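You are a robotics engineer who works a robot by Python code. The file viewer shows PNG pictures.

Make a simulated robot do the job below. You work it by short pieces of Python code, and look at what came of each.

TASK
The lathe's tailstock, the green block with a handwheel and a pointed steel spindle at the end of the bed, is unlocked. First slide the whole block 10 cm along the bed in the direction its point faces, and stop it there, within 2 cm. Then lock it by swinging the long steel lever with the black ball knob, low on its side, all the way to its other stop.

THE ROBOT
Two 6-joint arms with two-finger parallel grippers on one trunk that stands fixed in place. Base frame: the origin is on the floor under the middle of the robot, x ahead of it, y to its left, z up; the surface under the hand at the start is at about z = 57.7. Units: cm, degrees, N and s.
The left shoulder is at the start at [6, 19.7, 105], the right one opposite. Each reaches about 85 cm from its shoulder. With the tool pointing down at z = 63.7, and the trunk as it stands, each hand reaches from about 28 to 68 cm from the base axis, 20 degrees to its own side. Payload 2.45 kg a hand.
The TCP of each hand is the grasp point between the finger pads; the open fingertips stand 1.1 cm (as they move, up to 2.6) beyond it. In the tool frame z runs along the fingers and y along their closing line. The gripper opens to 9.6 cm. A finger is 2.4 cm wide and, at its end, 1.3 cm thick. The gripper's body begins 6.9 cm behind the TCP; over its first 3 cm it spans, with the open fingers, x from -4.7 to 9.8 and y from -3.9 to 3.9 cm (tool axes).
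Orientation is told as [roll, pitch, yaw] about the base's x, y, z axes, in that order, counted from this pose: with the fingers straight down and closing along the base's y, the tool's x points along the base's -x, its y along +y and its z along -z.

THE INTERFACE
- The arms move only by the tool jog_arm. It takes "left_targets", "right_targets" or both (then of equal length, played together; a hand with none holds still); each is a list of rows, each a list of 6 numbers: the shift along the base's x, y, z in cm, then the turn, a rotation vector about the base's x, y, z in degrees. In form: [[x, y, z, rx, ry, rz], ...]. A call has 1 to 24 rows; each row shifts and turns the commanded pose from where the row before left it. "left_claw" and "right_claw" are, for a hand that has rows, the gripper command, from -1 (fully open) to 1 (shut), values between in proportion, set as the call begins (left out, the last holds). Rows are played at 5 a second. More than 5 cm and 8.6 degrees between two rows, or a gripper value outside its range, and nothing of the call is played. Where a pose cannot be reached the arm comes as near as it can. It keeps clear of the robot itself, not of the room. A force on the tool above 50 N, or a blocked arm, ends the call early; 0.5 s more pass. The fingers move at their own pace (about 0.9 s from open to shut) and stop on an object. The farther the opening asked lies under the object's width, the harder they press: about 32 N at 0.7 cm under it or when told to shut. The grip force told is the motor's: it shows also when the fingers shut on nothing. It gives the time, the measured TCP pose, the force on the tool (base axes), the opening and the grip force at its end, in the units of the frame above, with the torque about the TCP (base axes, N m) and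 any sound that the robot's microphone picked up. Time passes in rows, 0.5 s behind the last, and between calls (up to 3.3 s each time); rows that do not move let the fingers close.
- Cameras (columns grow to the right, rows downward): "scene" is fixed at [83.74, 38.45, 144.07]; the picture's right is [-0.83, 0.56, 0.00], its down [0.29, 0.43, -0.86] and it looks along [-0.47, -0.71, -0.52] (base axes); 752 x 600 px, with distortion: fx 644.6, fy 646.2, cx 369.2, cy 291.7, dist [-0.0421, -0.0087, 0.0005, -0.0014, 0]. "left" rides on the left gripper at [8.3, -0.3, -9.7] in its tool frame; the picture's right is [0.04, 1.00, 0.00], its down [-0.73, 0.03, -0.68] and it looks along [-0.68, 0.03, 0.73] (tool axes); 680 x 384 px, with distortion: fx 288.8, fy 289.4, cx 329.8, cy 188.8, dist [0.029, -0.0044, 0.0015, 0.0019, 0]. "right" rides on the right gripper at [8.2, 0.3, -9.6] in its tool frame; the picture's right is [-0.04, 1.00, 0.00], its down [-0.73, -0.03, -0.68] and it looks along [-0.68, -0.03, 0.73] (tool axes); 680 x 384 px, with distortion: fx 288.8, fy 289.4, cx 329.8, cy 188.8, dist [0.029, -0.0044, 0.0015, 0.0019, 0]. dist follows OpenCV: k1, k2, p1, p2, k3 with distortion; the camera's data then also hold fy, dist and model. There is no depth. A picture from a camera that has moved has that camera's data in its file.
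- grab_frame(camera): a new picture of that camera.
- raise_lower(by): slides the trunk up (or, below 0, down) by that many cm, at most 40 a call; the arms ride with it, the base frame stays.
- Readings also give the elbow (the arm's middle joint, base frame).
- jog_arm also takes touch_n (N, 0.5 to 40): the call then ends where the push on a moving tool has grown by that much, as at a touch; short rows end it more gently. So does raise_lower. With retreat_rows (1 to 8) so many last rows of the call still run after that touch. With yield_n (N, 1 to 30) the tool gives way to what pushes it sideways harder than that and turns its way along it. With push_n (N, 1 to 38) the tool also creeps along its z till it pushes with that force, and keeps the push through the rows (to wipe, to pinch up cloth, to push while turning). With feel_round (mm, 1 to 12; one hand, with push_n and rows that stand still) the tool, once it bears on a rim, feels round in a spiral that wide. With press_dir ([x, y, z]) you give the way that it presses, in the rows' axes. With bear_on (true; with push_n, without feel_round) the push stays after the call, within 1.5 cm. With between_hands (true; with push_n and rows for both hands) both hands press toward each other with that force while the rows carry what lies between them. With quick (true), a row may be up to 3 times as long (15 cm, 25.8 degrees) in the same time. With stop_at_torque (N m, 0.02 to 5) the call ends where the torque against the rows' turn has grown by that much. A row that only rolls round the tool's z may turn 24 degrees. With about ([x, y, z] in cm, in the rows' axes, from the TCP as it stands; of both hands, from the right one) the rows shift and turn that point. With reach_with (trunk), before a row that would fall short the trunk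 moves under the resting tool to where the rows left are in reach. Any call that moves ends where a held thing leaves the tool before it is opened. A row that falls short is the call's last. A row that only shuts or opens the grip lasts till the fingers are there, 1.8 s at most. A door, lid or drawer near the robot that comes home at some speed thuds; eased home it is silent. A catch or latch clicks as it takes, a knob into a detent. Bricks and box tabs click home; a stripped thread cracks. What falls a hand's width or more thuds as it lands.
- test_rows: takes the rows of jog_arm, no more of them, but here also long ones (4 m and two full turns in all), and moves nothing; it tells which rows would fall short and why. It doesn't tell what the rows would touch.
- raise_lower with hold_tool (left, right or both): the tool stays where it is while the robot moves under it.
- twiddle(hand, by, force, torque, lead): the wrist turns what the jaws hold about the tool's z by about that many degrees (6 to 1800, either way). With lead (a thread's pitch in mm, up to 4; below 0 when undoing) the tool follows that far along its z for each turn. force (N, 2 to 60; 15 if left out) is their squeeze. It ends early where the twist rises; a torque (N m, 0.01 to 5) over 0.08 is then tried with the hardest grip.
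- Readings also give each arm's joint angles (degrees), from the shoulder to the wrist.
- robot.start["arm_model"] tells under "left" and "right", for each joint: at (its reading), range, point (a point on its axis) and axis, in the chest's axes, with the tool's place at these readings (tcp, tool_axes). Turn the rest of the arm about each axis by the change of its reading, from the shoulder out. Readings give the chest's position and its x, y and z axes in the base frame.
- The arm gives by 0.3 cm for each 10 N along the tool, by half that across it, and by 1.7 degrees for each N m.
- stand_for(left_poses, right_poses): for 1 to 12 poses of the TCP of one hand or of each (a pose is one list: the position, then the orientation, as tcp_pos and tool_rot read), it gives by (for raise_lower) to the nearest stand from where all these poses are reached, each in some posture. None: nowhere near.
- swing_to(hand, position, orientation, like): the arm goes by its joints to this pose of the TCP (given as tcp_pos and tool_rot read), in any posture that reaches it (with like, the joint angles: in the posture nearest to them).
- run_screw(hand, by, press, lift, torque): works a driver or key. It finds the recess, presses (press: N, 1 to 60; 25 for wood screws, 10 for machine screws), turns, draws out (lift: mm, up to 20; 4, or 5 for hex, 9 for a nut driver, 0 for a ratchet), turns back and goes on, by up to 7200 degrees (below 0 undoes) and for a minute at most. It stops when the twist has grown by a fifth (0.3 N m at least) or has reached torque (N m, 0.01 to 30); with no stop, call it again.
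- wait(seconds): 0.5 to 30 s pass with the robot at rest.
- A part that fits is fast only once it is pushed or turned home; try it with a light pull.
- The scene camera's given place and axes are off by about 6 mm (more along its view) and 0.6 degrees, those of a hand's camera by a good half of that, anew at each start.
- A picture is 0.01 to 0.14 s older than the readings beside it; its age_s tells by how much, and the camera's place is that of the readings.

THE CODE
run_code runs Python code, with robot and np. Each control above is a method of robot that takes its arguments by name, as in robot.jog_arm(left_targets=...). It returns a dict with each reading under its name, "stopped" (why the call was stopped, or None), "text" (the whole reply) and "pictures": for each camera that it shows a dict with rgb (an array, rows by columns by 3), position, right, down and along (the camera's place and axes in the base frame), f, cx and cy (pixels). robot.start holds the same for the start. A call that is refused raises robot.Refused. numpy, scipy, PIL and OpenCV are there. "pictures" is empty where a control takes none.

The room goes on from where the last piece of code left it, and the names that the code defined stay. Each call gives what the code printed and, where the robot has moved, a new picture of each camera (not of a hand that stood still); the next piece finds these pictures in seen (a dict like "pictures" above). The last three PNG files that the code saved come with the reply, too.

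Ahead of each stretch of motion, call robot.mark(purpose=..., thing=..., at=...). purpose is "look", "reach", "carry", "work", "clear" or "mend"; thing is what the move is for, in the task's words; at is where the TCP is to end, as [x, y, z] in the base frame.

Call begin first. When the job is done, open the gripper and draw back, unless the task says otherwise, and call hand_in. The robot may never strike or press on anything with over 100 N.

Request:
begin()

```text
The code runs in /workdir/runs/start0.
clock: 0.0
left_tcp_pos: [50.07, 7.36, 118.11]
left_tool_rot: [0.0, 0.0, 0.0]
left_wrist_force: [1.0, -0.3, 0.7]
left_ft_torque: [0.01, 0.01, 0.01]
left_grip_width: 9.59
left_finger_force: 0.0
left_joint angles: [-28.3, 33.4, 0.0, 57.4, -17.8, 98.5, 27.1]
left_elbow: [24.62, 18.82, 133.19]
right_tcp_pos: [41.77, -28.65, 126.56]
right_tool_rot: [-0.1, 0.0, 0.0]
right_wrist_force: [-0.8, 0.7, 0.4]
right_ft_torque: [-0.01, 0.01, 0.0]
right_grip_width: 9.6
right_finger_force: 0.0
right_joint angles: [-10.6, 11.7, 0.0, 60.3, -21.1, 110.5, 3.6]
right_elbow: [16.26, -28.84, 135.69]
trunk travel left (down, up): [-52.5, 6.5]
chest position: [0.07, -0.01, 104.92]
chest axes: [[1.0, 0.0, -0.0006], [0.0, 1.0, 0.0], [0.0006, 0.0, 1.0]]
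at 0 s; pictures: scene, right, left
```

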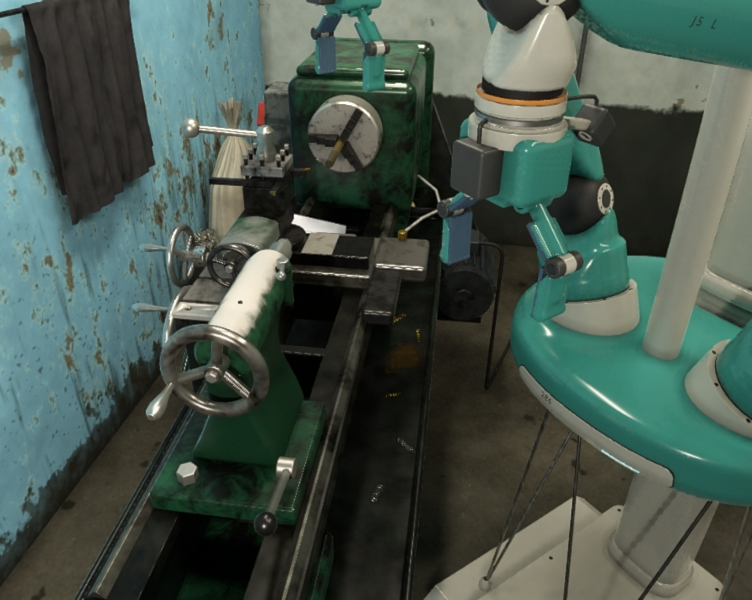

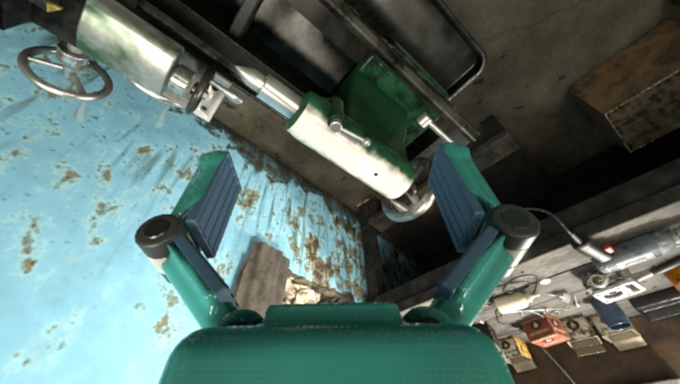

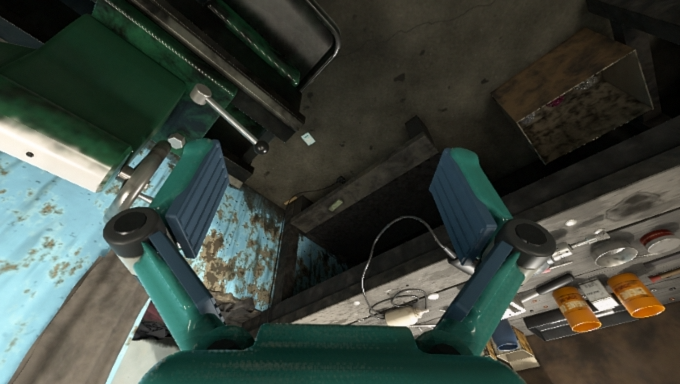

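```python
import pickle, cv2, os
from PIL import Image
S=robot.start
print(S.keys())
for k,p in S['pictures'].items():
    print(k,{a:b for a,b in p.items() if a!='rgb'})
print(S['arm_model'])
P0=S['pictures']
def crop(p,box,sc,name):
    im=Image.fromarray(p['rgb']).crop(box)
    im=im.resize((int(im.width*sc),int(im.height*sc)),Image.LANCZOS)
    im.save(name)
crop(P0['scene'],(110,200,410,580),3,'a.png')
crop(P0['right'],(200,0,520,240),4,'b.png')
crop(P0['left'],(0,0,340,260),4,'c.png')
print(os.getcwd(), os.listdir('.'))
```

```text
dict_keys(['stopped', 'text', 'clock', 'left_tcp_pos', 'left_tool_rot', 'left_wrist_force', 'left_ft_torque', 'left_grip_width', 'left_finger_force', 'left_joint angles', 'left_elbow', 'right_tcp_pos', 'right_tool_rot', 'right_wrist_force', 'right_ft_torque', 'right_grip_width', 'right_finger_force', 'right_joint angles', 'right_elbow', 'trunk travel left (down, up)', 'chest position', 'chest axes', 'pictures', 'arm_model'])
scene {'position': array([ 83.74,  38.45, 144.07]), 'right': array([-0.8319,  0.555 ,  0.    ]), 'down': array([ 0.2873,  0.4307, -0.8555]), 'along': array([-0.4748, -0.7117, -0.5177]), 'f': 644.6, 'cx': 369.2, 'cy': 291.7, 'fy': 646.2, 'dist': array([-0.0421, -0.0087,  0.0005, -0.0014,  0.    ]), 'model': 'radial', 'age_s': 0.083}
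right {'position': array([ 33.49, -28.41, 136.2 ]), 'right': array([ 4.060e-02,  9.992e-01, -5.000e-04]), 'down': array([ 0.7334, -0.0294,  0.6792]), 'along': array([ 0.6786, -0.028 , -0.7339]), 'f': 288.8, 'cx': 329.8, 'cy': 188.8, 'fy': 289.4, 'dist': array([ 0.029 , -0.0044,  0.0015,  0.0019,  0.    ]), 'model': 'radial', 'age_s': 0.032}
left {'position': array([ 41.59,   6.89, 127.76]), 'right': array([-0.039 ,  0.9992, -0.    ]), 'down': array([0.7343, 0.0287, 0.6782]), 'along': array([ 0.6777,  0.0264, -0.7349]), 'f': 288.8, 'cx': 329.8, 'cy': 188.8, 'fy': 289.4, 'dist': array([ 0.029 , -0.0044,  0.0015,  0.0019,  0.    ]), 'model': 'radial', 'age_s': 0.056}
{'left': {'at': [-28.34, 33.42, 0.0, 57.44, -17.77, 98.55, 27.14], 'range': [[-129.0, 129.0], [-84.0, 118.0], [0.0, 0.0], [2.0, 147.0], [-164.0, 164.0], [-115.0, 115.0], [-172.0, 172.0]], 'point': [[5.95, 14.3, -14.7], [5.94, 19.72, 0.15], [10.8, 20.13, 8.93], [24.76, 19.09, 28.06], [32.84, 16.17, 32.76], [49.9, 7.42, 35.66], [49.91, 7.42, 28.66]], 'axis': [[-0.0005, 0.3429, 0.9394], [0.4749, 0.8268, -0.3015], [0.0, 0.0, 0.0], [0.4749, 0.8268, -0.3015], [-0.88, 0.451, -0.1492], [0.4561, 0.8899, 0.0002], [-0.0006, 0.0001, 1.0]], 'slides': [False, False, False, False, False, False, False], 'tcp': [49.92, 7.42, 13.5], 'tool_axes': [[-1.0, 0.0, -0.0006], [0.0, 1.0, -0.0001], [0.0006, -0.0001, -1.0]]}, 'right': {'at': [-10.61, 11.71, 0.0, 60.35, -21.06, 110.46, 3.62], 'range': [[-129.0, 129.0], [-84.0, 118.0], [0.0, 0.0], [2.0, 147.0], [-164.0, 164.0], [-115.0, 115.0], [-172.0, 172.0]], 'point': [[5.95, -14.3, -14.7], [5.94, -19.72, 0.15], [7.94, -22.74, 9.52], [16.02, -28.94, 30.93], [23.47, -29.74, 37.22], [41.61, -28.6, 44.01], [41.61, -28.6, 37.01]], 'axis': [[0.0005, 0.3429, -0.9394], [-0.1843, 0.9233, 0.3369],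 [0.0, 0.0, 0.0], [-0.1843, 0.9233, 0.3369], [0.9349, 0.0589, 0.35], [-0.063, 0.998, 0.0002], [0.0005, 0.0003, -1.0]], 'slides': [False, False, False, False, False, False, False], 'tcp': [41.62, -28.6, 21.85], 'tool_axes': [[-1.0, 0.0002, -0.0005], [0.0002, 1.0, 0.0003], [0.0005, 0.0003, -1.0]]}}
/workdir/runs/start0 ['now.json', '.link', '.new', 'a.png', '.mark', 'c.png', '.shown', 'printed.txt', 'pics', 'b.png']
at 0 s; pictures: a.png, b.png, c.png
```

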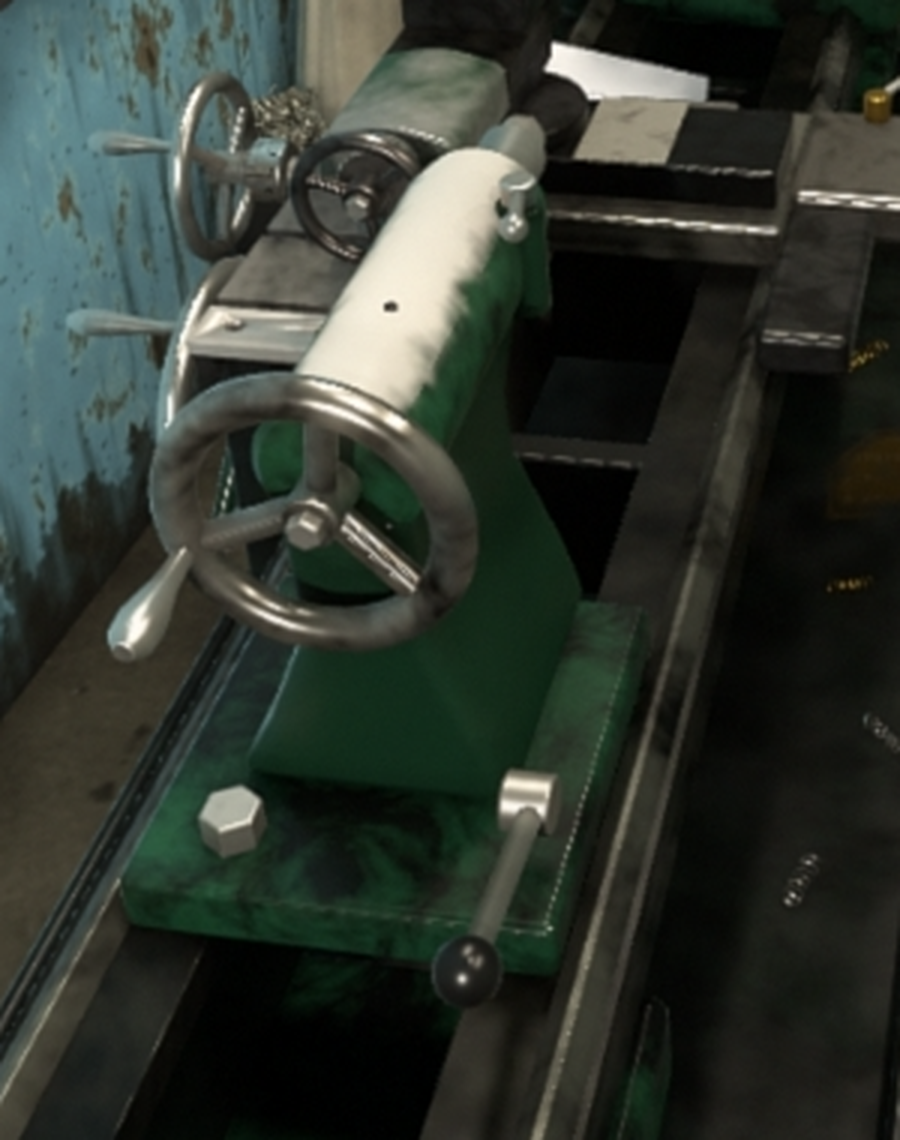

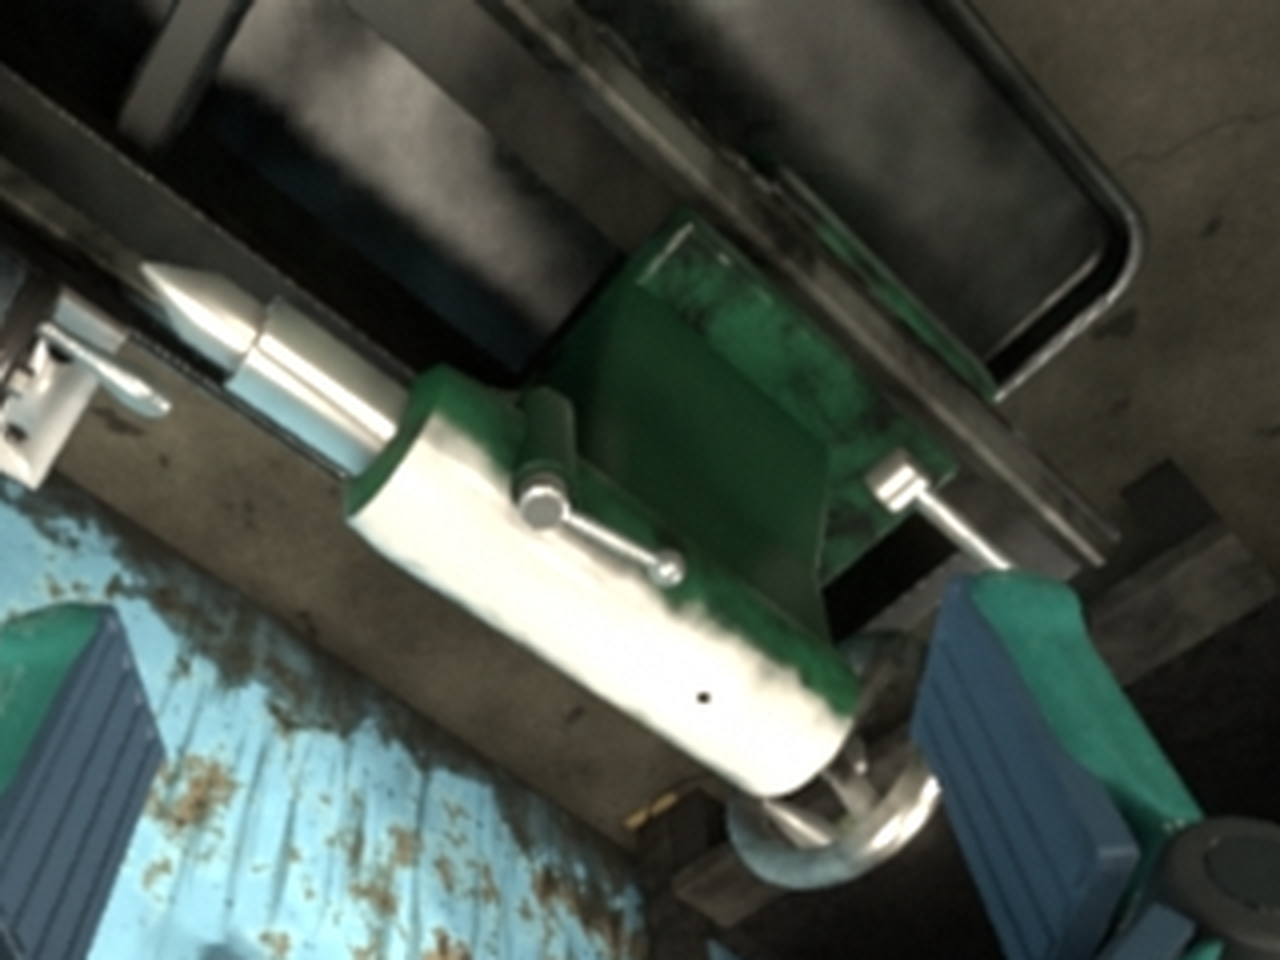

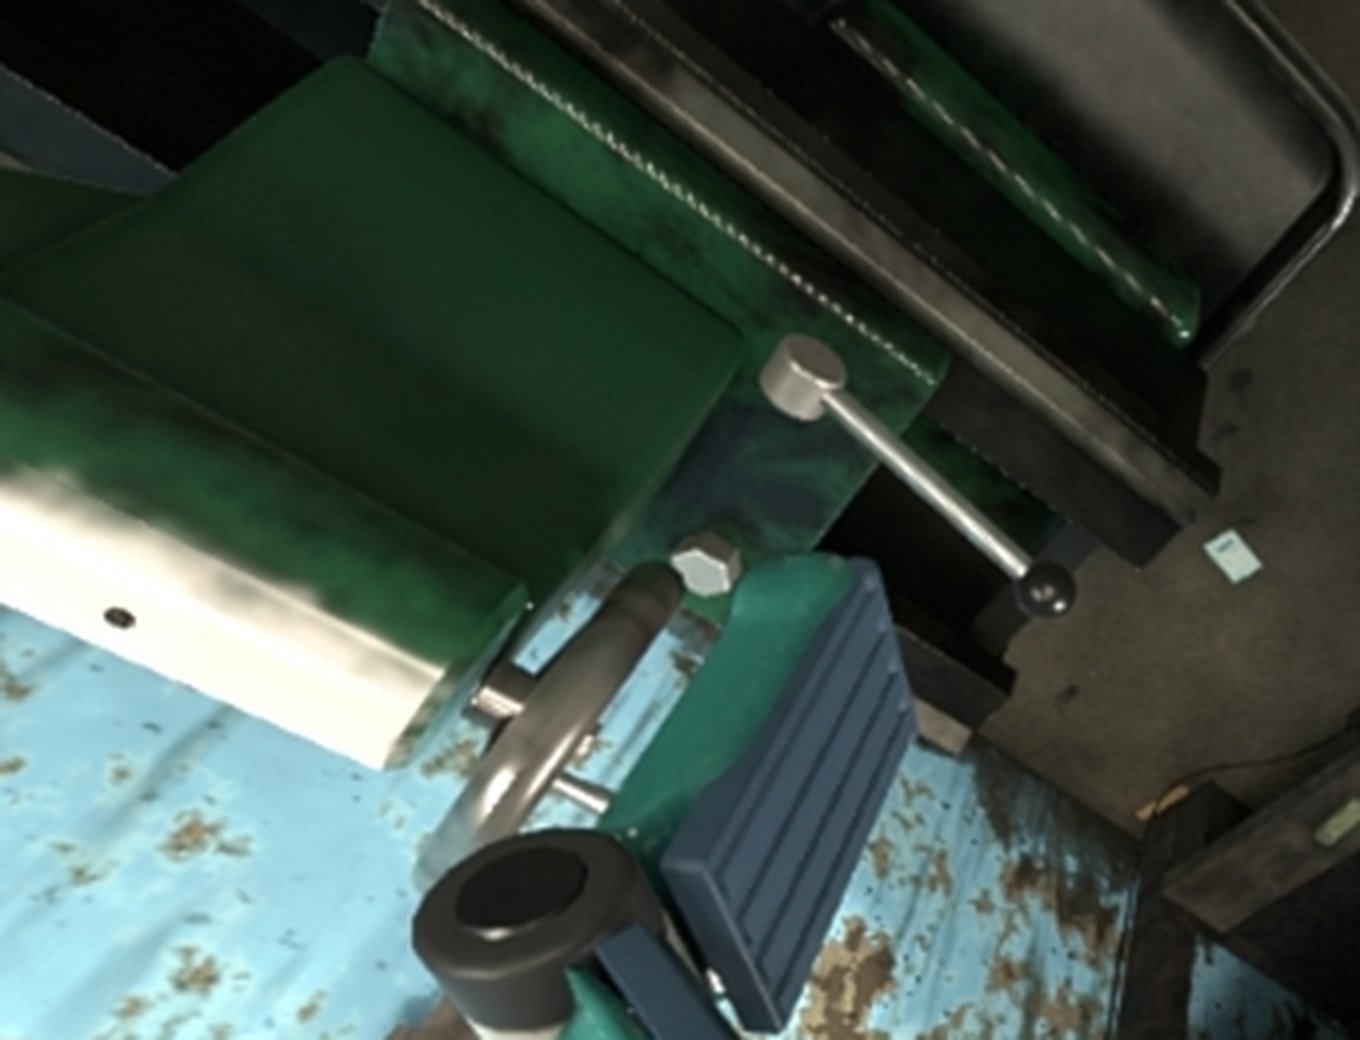

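```python
def ray(p,u,v):
    K=np.array([[p['f'],0,p['cx']],[0,p.get('fy',p['f']),p['cy']],[0,0,1]])
    x,y=cv2.undistortPoints(np.array([[[u,v]]],float),K,np.array(p['dist'],float))[0,0]
    d=x*np.array(p['right'])+y*np.array(p['down'])+np.array(p['along'])
    return np.array(p['position'],float),d/np.linalg.norm(d)
def proj(p,X):
    X=np.atleast_2d(np.array(X,float))-p['position']
    c=np.stack([X@p['right'],X@p['down'],X@p['along']],1)
    K=np.array([[p['f'],0,p['cx']],[0,p.get('fy',p['f']),p['cy']],[0,0,1]])
    return cv2.projectPoints(c,np.zeros(3),np.zeros(3),K,np.array(p['dist'],float))[0][:,0]
def tri(obs):
    A=np.zeros((3,3));b=np.zeros(3);R=[]
    for p,u,v in obs:
        o,d=ray(p,u,v);M=np.eye(3)-np.outer(d,d);A+=M;b+=M@o;R.append((o,M))
    X=np.linalg.solve(A,b)
    return X,[round(float(np.linalg.norm(M@(X-o))),2) for o,M in R]
def onz(p,u,v,z):
    o,d=ray(p,u,v);return o+d*(z-o[2])/d[2]
s=lambda x,y:(P0['scene'],110+x/3-.33,200+y/3-.33)
r=lambda x,y:(P0['right'],200+x/4-.37,y/4-.37)
l=lambda x,y:(P0['left'],x/4-.37,y/4-.37)
np.set_printoptions(precision=2,suppress=True)
F={'ball':[s(466,970),l(1046,589)],
'hub':[s(528,800),l(802,377),r(895,480)],
'hex':[s(231,810),l(703,572)],
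'oil':[s(390,306),l(119,617),r(703,697)],
'smallball':[s(514,226),r(667,568)],
'smallhub':[s(517,182),r(543,507)],
'baseRearNear':[s(551,930),l(934,383),r(950,470)],
'baseFrontNear':[s(641,609),r(692,226)],
'colRearNear':[s(523,790),l(742,330),r(828,445)],
'colFrontNear':[s(581,596),l(345,57),r(640,288)],
}
T={}
for k,o in F.items():
    T[k],e=tri(o);print(k,T[k],e)
crop(P0['scene'],(230,430,330,550),9,'a.png')
crop(P0['left'],(160,60,290,180),8,'b.png')
crop(P0['right'],(390,90,470,170),10,'c.png')
```

```text
ball [68.17 -3.26 90.12] [0.47, 0.47]
hub [ 61.61 -11.91  86.93] [0.41, 0.62, 0.28]
hex [ 71.3  -19.37  85.25] [0.5, 0.5]
oil [ 60.67 -23.01 103.71] [0.39, 0.45, 0.17]
smallball [ 54.54 -24.64 104.85] [0.11, 0.11]
smallhub [ 52.4  -28.57 104.46] [0.13, 0.13]
baseRearNear [62.94 -8.15 83.92] [0.34, 0.58, 0.29]
baseFrontNear [ 50.9  -21.96  84.65] [0.15, 0.15]
colRearNear [ 60.8  -14.63  84.72] [0.26, 0.54, 0.34]
colFrontNear [ 52.69 -24.15  84.82] [0.29, 0.74, 0.5]
at 0 s; pictures: a.png, b.png, c.png
```

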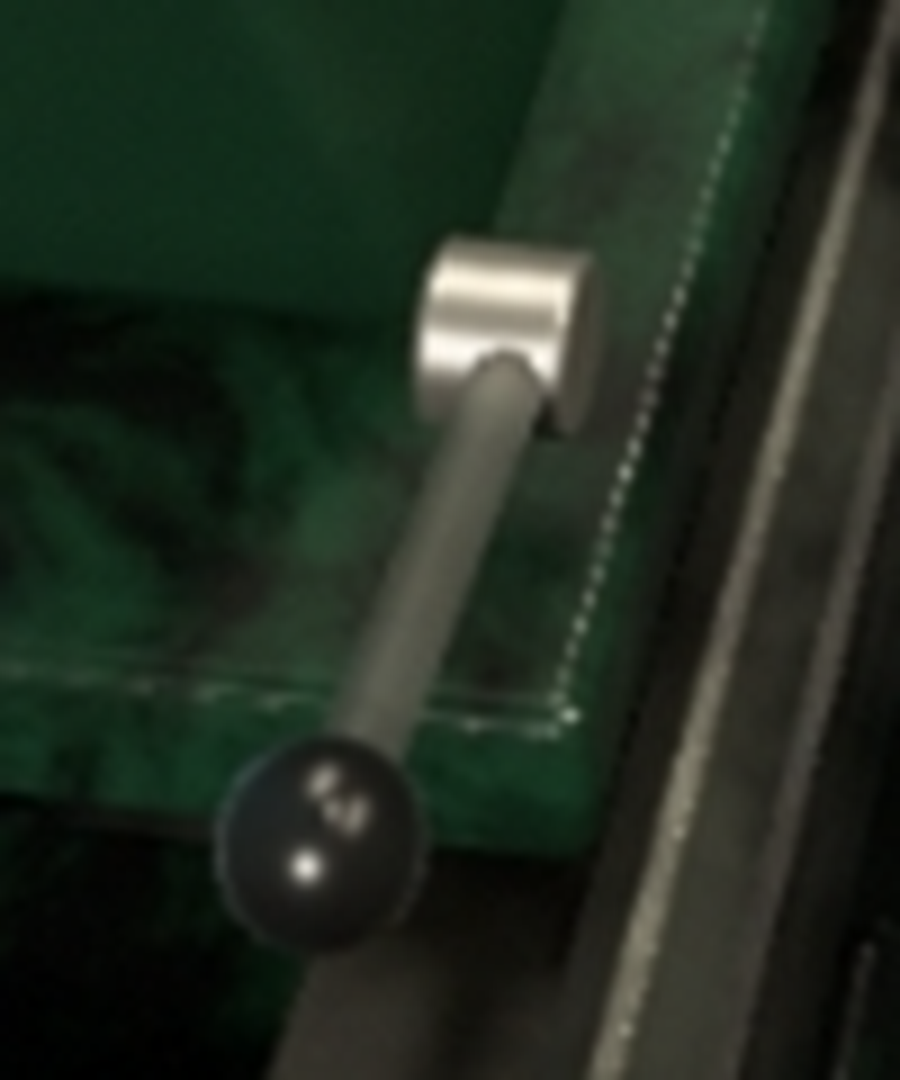

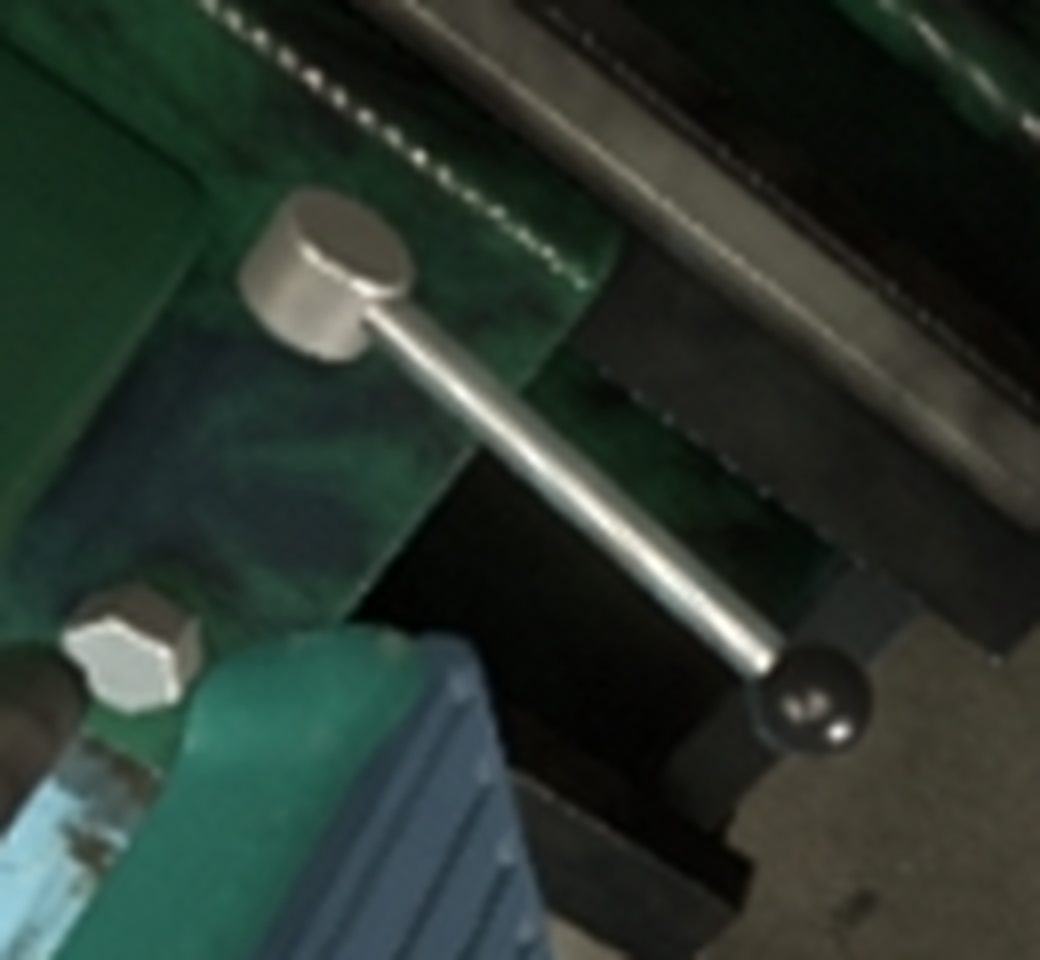

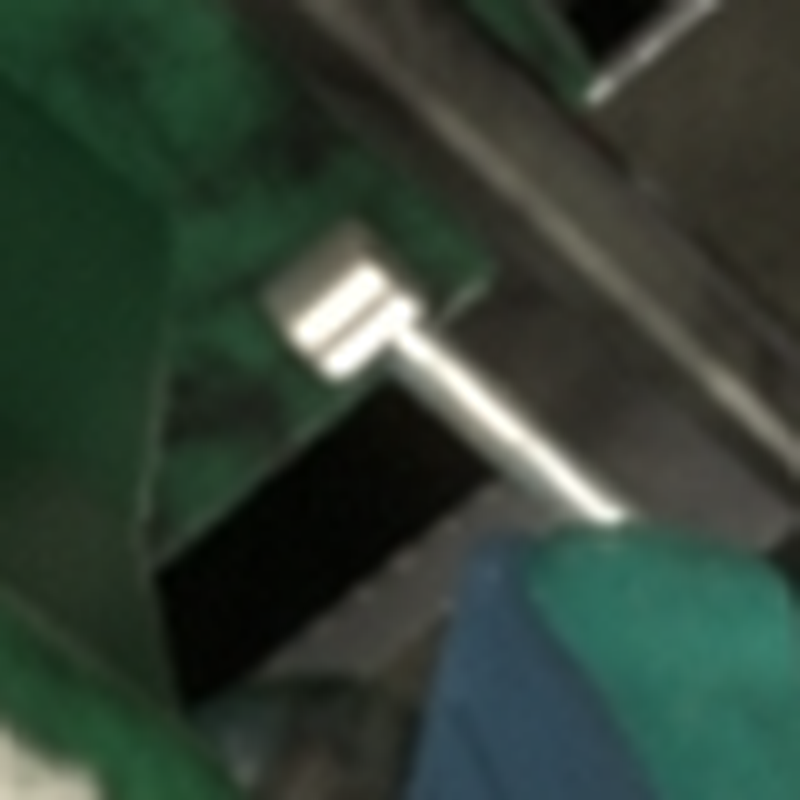

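```python
def cropg(p,box,sc,name,gam=0.6):
    a=(255*(p['rgb']/255.)**gam).astype(np.uint8)
    im=Image.fromarray(a).crop(box)
    im=im.resize((int(im.width*sc),int(im.height*sc)),Image.BICUBIC)
    im.save(name)
cropg(P0['scene'],(130,220,330,440),5,'a.png')
cropg(P0['scene'],(60,150,460,600),2.5,'b.png')
cropg(P0['right'],(130,30,450,240),4,'c.png')
```

```text
at 0 s; pictures: a.png, b.png, c.png
```

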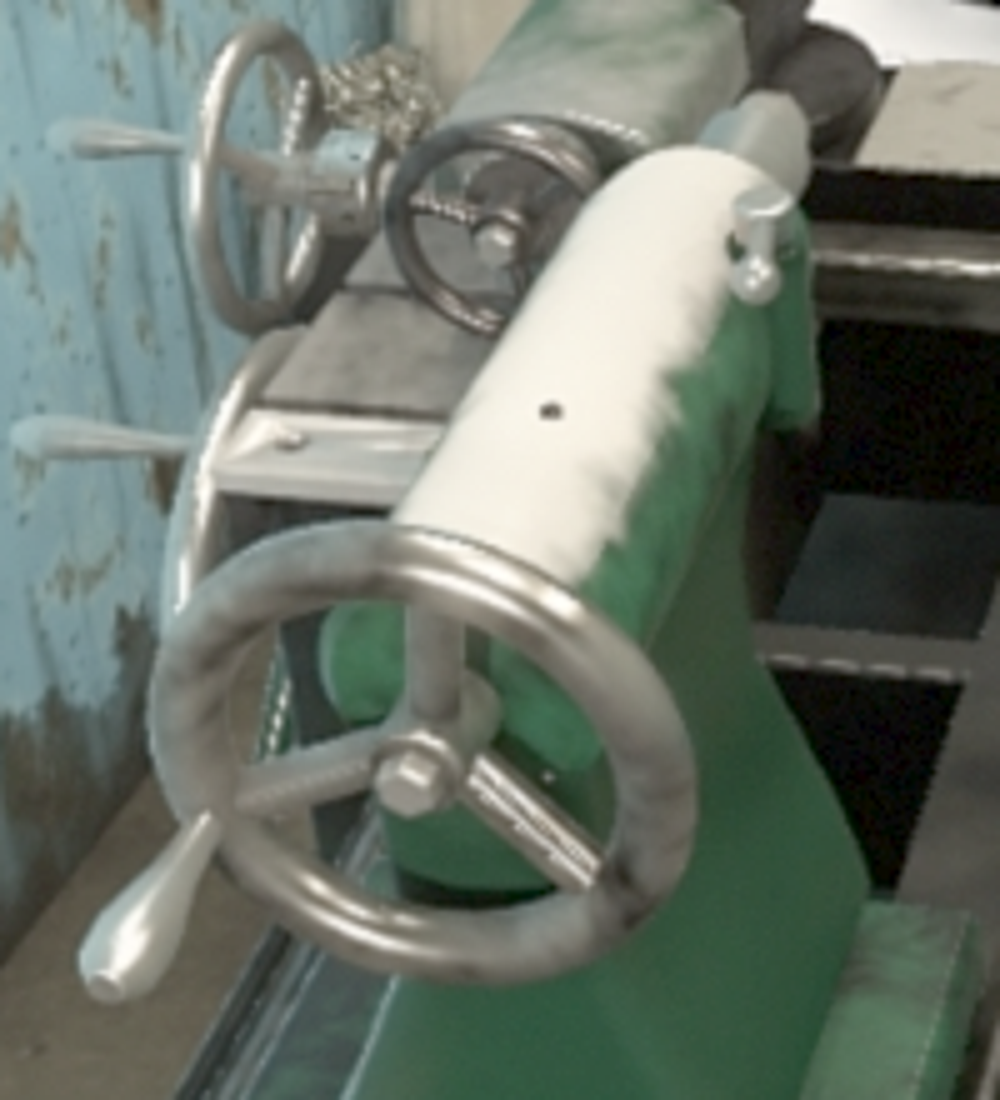

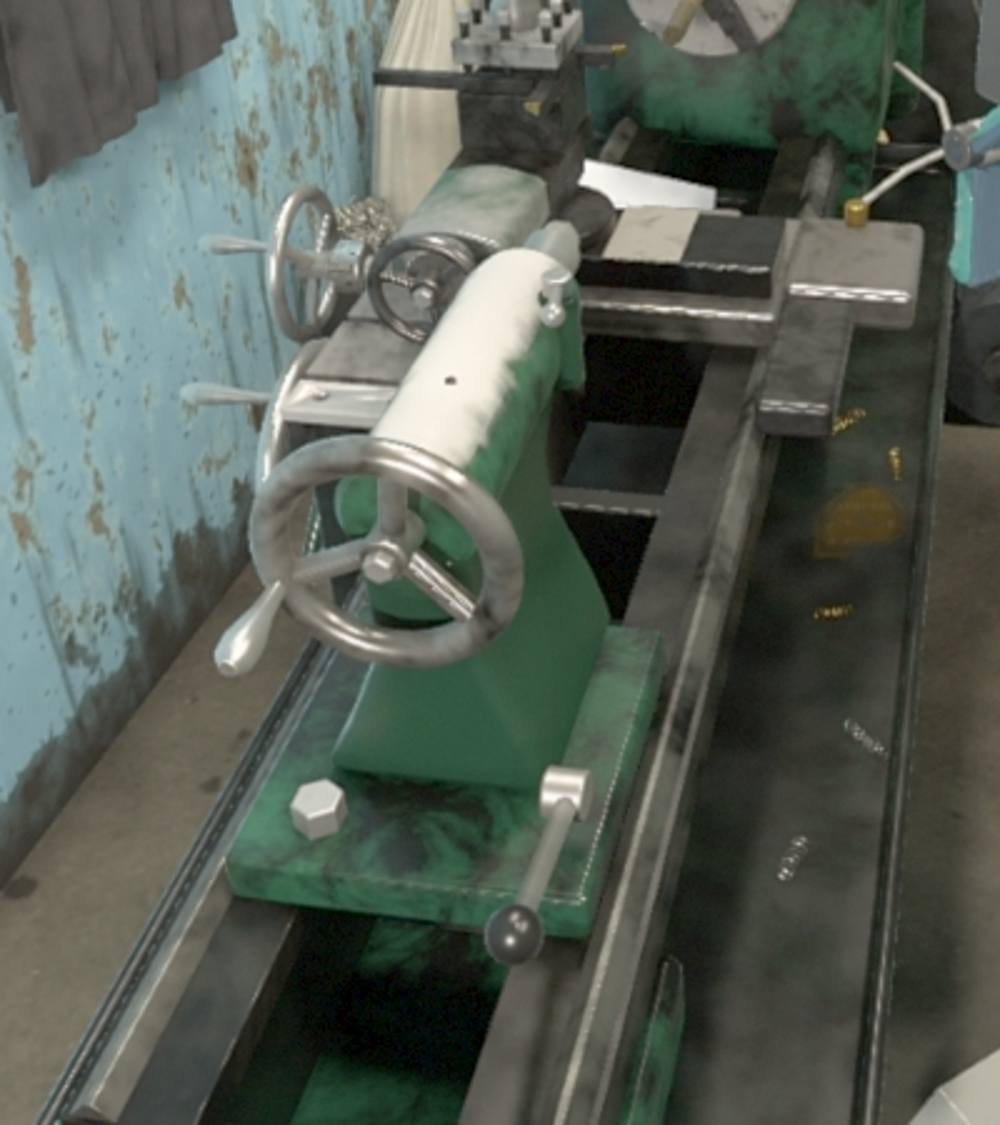

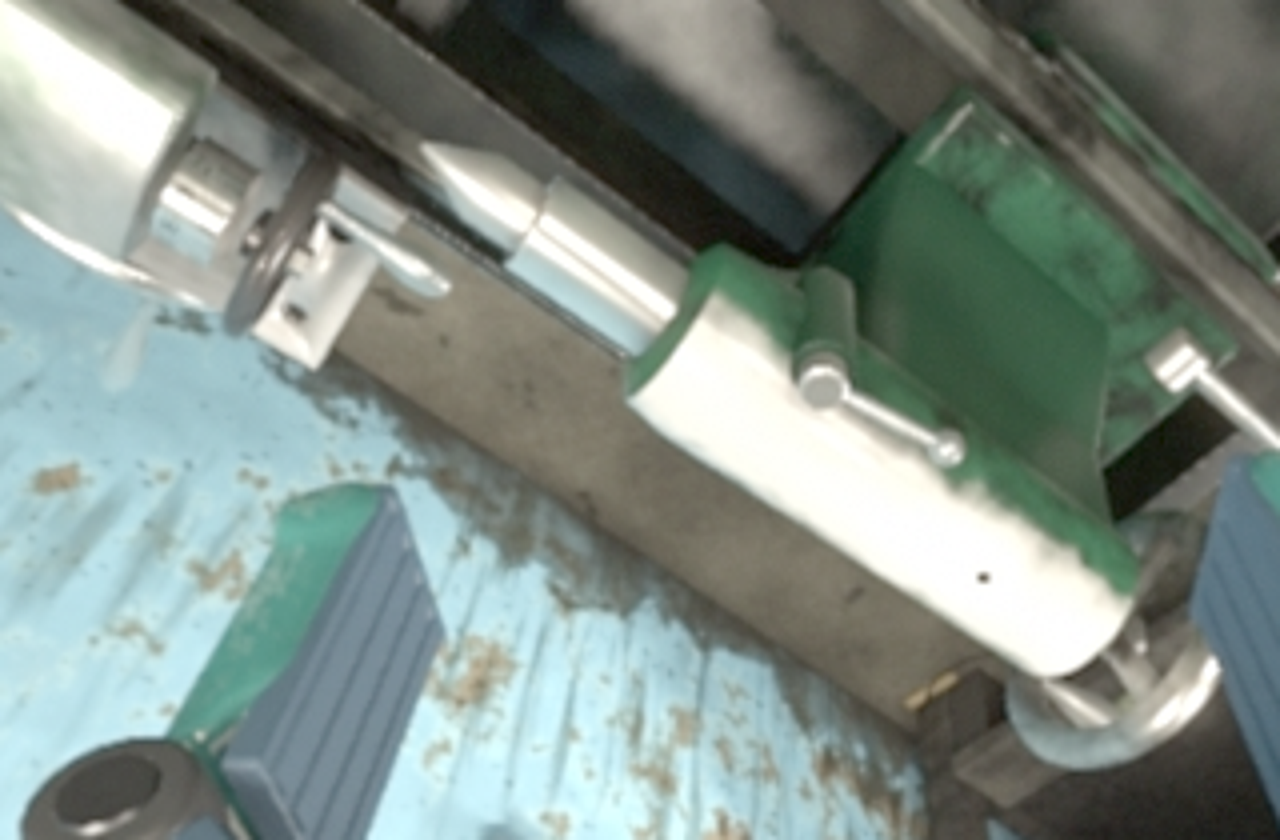

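```python
from scipy.optimize import least_squares
from scipy.spatial.transform import Rotation as Rot
def adj(p,d):
    q=dict(p);R=Rot.from_rotvec(np.radians(d[3:6])).as_matrix()
    q['position']=np.array(p['position'])+d[:3]
    for k in('right','down','along'):q[k]=R@np.array(p[k])
    return q
S_=lambda x,y:('scene',110+x/3-.33,200+y/3-.33)
R_=lambda x,y:('right',200+x/4-.37,y/4-.37)
L_=lambda x,y:('left',x/4-.37,y/4-.37)
S9=lambda x,y:('scene',230+x/9-.44,430+y/9-.44)
S5=lambda x,y:('scene',130+x/5-.4,220+y/5-.4)
S25=lambda x,y:('scene',60+x/2.5-.3,150+y/2.5-.3)
L8=lambda x,y:('left',160+x/8-.44,60+y/8-.44)
R10=lambda x,y:('right',390+x/10-.45,90+y/10-.45)
FF={'ball':[S9(320,845),L8(812,698)],
'hub':[S9(510,337),L8(327,273),R10(343,300)],
'hubface':[S9(578,345),L8(352,243)],
'hex':[S_(231,810),L8(122,665)],
'oil':[S5(551,410),L_(119,617),R_(703,697)],
'smallball':[S5(756,279),R_(667,568)],
'smallhub':[S5(765,203),R_(543,507)],
'baseRearNear':[S9(562,718),L8(590,290),R10(485,280)],
'baseFrontNear':[S_(641,609),R_(692,226)],
'colRearNear':[S_(521,795),L8(205,187)],
}
# lines along the bed (each has unknown offset v,z)
LN={'ridge':[S25(583,1122),S25(650,820),S25(690,645),L8(410,2),L8(1035,500),L_(545,0),R_(1100,562),R_(580,70)],
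'baseedge':[S9(762,12),S9(568,688),L8(207,5),L8(583,283),L_(425,5)]}
names=list(FF);cams=['scene','left','right']
def frame(a):
    return np.array([np.cos(a),np.sin(a),0]),np.array([np.sin(a),-np.cos(a),0])
def res(x,detail=False):
    C={c:adj(P0[c],x[6*i:6*i+6]) for i,c in enumerate(cams)}
    out=[]
    for i,c in enumerate(cams):
        sg=0.5 if c=='scene' else 0.28
        out+=list(x[6*i:6*i+6]/sg)
    a=x[18];U,V=frame(a)
    X={n:x[19+3*i:22+3*i] for i,n in enumerate(names)}
    for n in names:
        for c,u,v in FF[n]:
            e=(proj(C[c],X[n])[0]-[u,v])
            if detail:print(n,c,e)
            out+=list(e/0.7)
    k=19+3*len(names)
    for j,n in enumerate(LN):
        o=V*x[k+2*j]+np.array([0,0,x[k+2*j+1]])
        for c,u,v in LN[n]:
            oo,d=ray(C[c],u,v);nn=np.cross(U,d);nn/=np.linalg.norm(nn)
            e=(oo-o)@nn
            if detail:print(n,c,round(e,2))
            out.append(e/0.2)
    out.append((X['baseRearNear'][2]-X['baseFrontNear'][2])/0.15)
    out.append((X['baseRearNear']-X['baseFrontNear'])@V/0.15)
    return np.array(out)
a0=np.radians(-130)
U,V=frame(a0)
x0=np.r_[np.zeros(18),a0,np.concatenate([tri([(P0[c],u,v) for c,u,v in FF[n]])[0] for n in names]),T['baseRearNear']@V+2,83,T['baseRearNear']@V,84]
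sol=least_squares(res,x0,loss='soft_l1');x=sol.x
res(x,True)
print(x[:18].reshape(3,6),np.degrees(x[18]),x[-4:])
U,V=frame(x[18]);Z=np.array([0,0,1.])
C0={c:adj(P0[c],x[6*i:6*i+6]) for i,c in enumerate(cams)}
X={n:x[19+3*i:22+3*i] for i,n in enumerate(names)}
O=X['oil']*[1,1,0]
B=lambda p:np.array([(p-O)@U,(p-O)@V,p[2]])
W=lambda u,v,z:O+u*U+v*V+z*Z
print(U,V,O)
for n in names:print(n,X[n],B(X[n]))
```

```text
ball scene [0.15 0.12]
ball left [-0.24  0.18]
hub scene [0.17 0.02]
hub left [-0.02  0.42]
hub right [-0.15 -0.3 ]
hubface scene [0.05 0.05]
hubface left [-0.07  0.05]
hex scene [0.06 0.07]
hex left [-0.1   0.09]
oil scene [0.25 0.06]
oil left [ 0.05 -0.04]
oil right [-0.22  0.34]
smallball scene [-0.08 -0.03]
smallball right [ 0.05 -0.08]
smallhub scene [-0.26 -0.11]
smallhub right [ 0.15 -0.23]
baseRearNear scene [0.4  0.16]
baseRearNear left [-0.61  0.11]
baseRearNear right [0.3  0.34]
baseFrontNear scene [0.25 0.25]
baseFrontNear right [-0.53  0.27]
colRearNear scene [-0.59 -0.52]
colRearNear left [ 1.06 -0.62]
ridge scene -0.72
ridge scene -0.26
ridge scene 0.03
ridge left 0.03
ridge left 0.18
ridge left -0.11
ridge right 0.14
ridge right 0.2
baseedge scene 0.02
baseedge scene -0.02
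baseedge left 0.01
baseedge left -0.05
baseedge left 0.04
[[-0.1   0.17 -0.14  0.2   0.04 -0.1 ]
 [ 0.28 -0.1   0.03 -0.05 -0.17  0.01]
 [-0.21  0.05  0.01  0.08  0.11  0.08]] -131.36142213957166 [-51.11  81.53 -52.69  83.58]
[-0.66 -0.75  0.  ] [-0.75  0.66  0.  ] [ 60.6  -22.77   0.  ]
ball [68.22 -3.01 90.27] [-19.86   7.34  90.27]
hub [ 61.56 -11.64  86.85] [-8.98  6.64 86.85]
hubface [ 60.9  -11.02  86.86] [-9.01  7.55 86.86]
hex [ 71.27 -19.    85.54] [-9.88 -5.51 85.54]
oil [ 60.6  -22.77 103.69] [  0.     0.   103.69]
smallball [ 54.39 -24.41 104.47] [  5.34   3.59 104.47]
smallhub [ 52.16 -28.36 104.14] [  9.77   2.65 104.14]
baseRearNear [62.96 -7.87 84.09] [-12.74   8.08  84.09]
baseFrontNear [ 50.66 -21.75  84.15] [ 5.81  8.14 84.15]
colRearNear [ 60.85 -14.28  84.62] [-6.54  5.43 84.62]
at 0 s; pictures: none, as the robot has not moved
```

```python
R4=lambda x,y:('right',130+x/4-.37,30+y/4-.37)
def vz(c,u,v):
    o,d=ray(C0[c],u,v);o=B(o);d=np.array([d@U,d@V,d[2]]);return o,d
# barrel silhouettes: tangent lines in the (v,z) plane
sil=[S5(400,512),S5(500,335),S5(580,212),L_(0,603),L_(380,766),R4(660,428),R4(850,555),R4(1020,665)]
for ob in sil:
    o,d=vz(*ob);n=np.array([-d[2],d[1]]);n/=np.linalg.norm(n)
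    print(ob[0],'normal',n,'off',n@(o[1:]-[0,100.5]))
for nm,ob in {'tip':R4(422,147),'nut':S5(410,783),'rearL':L_(527,585),'rearLtop':L_(390,766),'frontR':R4(722,245),'frontR2':R4(628,395),'rearR':R4(1060,675)}.items():
    o,d=vz(*ob)
    print(nm,[ (o+d*(vv-o[1])/d[1]).round(1) for vv in (-2,0,2.8)], (o+d*(100.5-o[2])/d[2]).round(1))
# wheel
wh=[S5(400,555),S5(560,605),S5(660,790),S5(600,915),S5(450,950),S5(300,905),S5(190,730),S5(250,605),L_(640,600),L_(560,710),L_(490,800),R4(1090,745),R4(1180,705)]
def rw(y):
    out=[]
    th=np.linspace(0,2*np.pi,1440)
    Pn=np.stack([np.full_like(th,y[0]),y[1]+y[3]*np.cos(th),y[2]+y[3]*np.sin(th)],1)
    for ob in wh:
        o,d=vz(*ob);out.append(np.linalg.norm(np.cross(Pn-o,d),axis=1).min())
    return out
sw=least_squares(rw,[-8,0,100.5,4.5],diff_step=1e-3);print(sw.x,np.array(rw(sw.x)))
```

```text
scene normal [ 0.85 -0.53] off -3.475020415687588
scene normal [ 0.84 -0.54] off -3.649481431138007
scene normal [ 0.84 -0.53] off -3.557371236853676
left normal [ 0.57 -0.82] off -3.459746304522774
left normal [ 0.57 -0.82] off -3.3399880981727605
right normal [ 0.86 -0.5 ] off -3.441193656722941
right normal [ 0.86 -0.51] off -3.5245197624732665
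right normal [ 0.86 -0.5 ] off -3.496407195925274
tip [array([23. , -2. , 97.1]), array([ 23. ,   0. , 101.3]), array([ 22.8,   2.8, 107.1])] [ 23.   -0.4 100.5]
nut [array([-6.5, -2. , 97.5]), array([-10.8,   0. , 101.2]), array([-16.9,   2.8, 106.3])] [-10.   -0.4 100.5]
rearL [array([-5.8, -2. , 94.3]), array([-6. ,  0. , 96.2]), array([-6.4,  2.8, 98.8])] [ -6.6   4.6 100.5]
rearLtop [array([ -6.3,  -2. , 103. ]), array([ -6.5,   0. , 104.4]), array([ -6.7,   2.8, 106.4])] [ -5.9  -5.7 100.5]
frontR [array([11.3, -2. , 87.9]), array([12.5,  0. , 93. ]), array([ 14.1,   2.8, 100.2])] [ 14.2   2.9 100.5]
frontR2 [array([ 14.2,  -2. , 103.3]), array([ 15. ,   0. , 106.8]), array([ 16.2,   2.8, 111.7])] [ 13.5  -3.6 100.5]
rearR [array([ -6.5,  -2. , 102.9]), array([ -3.5,   0. , 106.5]), array([  0.8,   2.8, 111.4])] [ -8.7  -3.4 100.5]
[ -8.97  -0.37 100.26   5.34] [0.1  0.26 0.16 0.12 0.02 0.25 0.03 0.18 0.01 0.03 0.08 0.2  0.16]
at 0 s; pictures: none, as the robot has not moved
```

```python
R0=np.diag([-1.,1,-1])
def Rt(rpy): return Rot.from_euler('xyz',rpy,degrees=True).as_matrix()@R0
def rpy(R): return Rot.from_matrix(R@R0.T).as_euler('xyz',degrees=True)
def rows_from(p0,Ra,poses):
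    rows=[];p=np.array(p0,float);R=Ra
    for q,Rq in poses:
        rows.append([float(a) for a in np.r_[q-p,Rot.from_matrix(Rq@R.T).as_rotvec(degrees=True)]]);p=np.array(q,float);R=Rq
    return rows
def bez(ctrl,t):
    c=[np.array(a,float) for a in ctrl]
    while len(c)>1:c=[a*(1-t)+b*t for a,b in zip(c[:-1],c[1:])]
    return c[0]
def path(ctrl,Ra,Rb,n,rot_end=1.0,ease=0.6):
    rv=Rot.from_matrix(Rb@Ra.T).as_rotvec();out=[]
    sm=lambda t:(1-ease)*t+ease*(3*t*t-2*t**3)
    for i in range(1,n+1):
        t=i/n;out.append((bez(ctrl,sm(t)),Rot.from_rotvec(rv*sm(min(1,t/rot_end))).as_matrix()@Ra))
    return out
def mx(rows):
    a=np.array(rows);return np.linalg.norm(a[:,:3],axis=1).max(),np.linalg.norm(a[:,3:],axis=1).max()
Rg=np.stack([U,V,-Z],1);print(rpy(Rg),np.linalg.det(Rg))
pr=np.array(S['right_tcp_pos']);Rr=Rt(S['right_tool_rot'])
G=W(-1.5,-0.3,100.9);pre=G+[0,0,8.5]
pa=path([pr,pre+[-3,-1,11],pre],Rr,Rg,11,0.9)
rowsA=rows_from(pr,Rr,pa);print(mx(rowsA),G)
print(robot.test_rows(right_targets=rowsA+[[0,0,-8.5,0,0,0],list(10*U)+[0,0,0]])['text'])
def lever_pose(th,hub,L=11.4,out=1.6):
    e=-U*np.cos(np.radians(th))+Z*np.sin(np.radians(th))
    zt=-V;return hub+L*e+out*V,np.stack([e,np.cross(zt,e),zt],1)
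hub1=W(1.0,7.2,86.85)
pl=np.array(S['left_tcp_pos']);Rl=Rt(S['left_tool_rot'])
q,Rq=lever_pose(17.4,hub1)
ps=[(q+8*V,Rq)]+[lever_pose(t,hub1) for t in (17.4,40,60,80,100,120,140,160)]
for a,b in ps:print(a,rpy(b))
rr=rows_from(pl,Rl,ps);print(np.array(rr))
print(robot.test_rows(left_targets=rr)['text'])
```

```text
[ 0.    0.   48.64] 1.0000000000000002
(np.float64(3.395221616444649), np.float64(6.335315430298147)) [ 61.82 -21.85 100.9 ]
every row is in reach
[54.52 -4.26 90.26] [  90.     17.4  -131.36]
[60.53 -9.54 90.26] [  90.     17.4  -131.36]
[ 59.11 -11.15  94.18] [  90.     40.   -131.36]
[ 57.11 -13.43  96.72] [  90.     60.   -131.36]
[ 54.65 -16.22  98.08] [  90.     80.   -131.36]
[ 52.03 -19.19  98.08] [-90.    80.    48.64]
[ 49.57 -21.99  96.72] [-90.    60.    48.64]
[ 47.57 -24.26  94.18] [-90.    40.    48.64]
[ 46.26 -25.75  90.75] [-90.    20.    48.64]
[[   4.45  -11.62  -27.85   62.03  -95.45 -109.64]
 [   6.     -5.29    0.      0.      0.      0.  ]
 [  -1.42   -1.61    3.92   16.96  -14.93    0.  ]
 [  -2.     -2.28    2.54   15.01  -13.22    0.  ]
 [  -2.46   -2.79    1.35   15.01  -13.22   -0.  ]
 [  -2.62   -2.97    0.     15.01  -13.22    0.  ]
 [  -2.46   -2.79   -1.35   15.01  -13.22    0.  ]
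 [  -2.     -2.28   -2.54   15.01  -13.22   -0.  ]
 [  -1.31   -1.49   -3.43   15.01  -13.22    0.  ]]
left hand would fall short: row 1, 2, 3, 4, 5, 6, 7, 8, 9 (row 1: joint 4 at its end (1 is at the shoulder); short by 7.5 cm and 39.0 degrees; no clear posture reaches the last pose from here; it does with the tool turned by [-7.0, -8.0, -28.0] degrees about the base axes; with reach_with the robot looks for a place from which the rows are in reach)
at 0 s; pictures: scene
```

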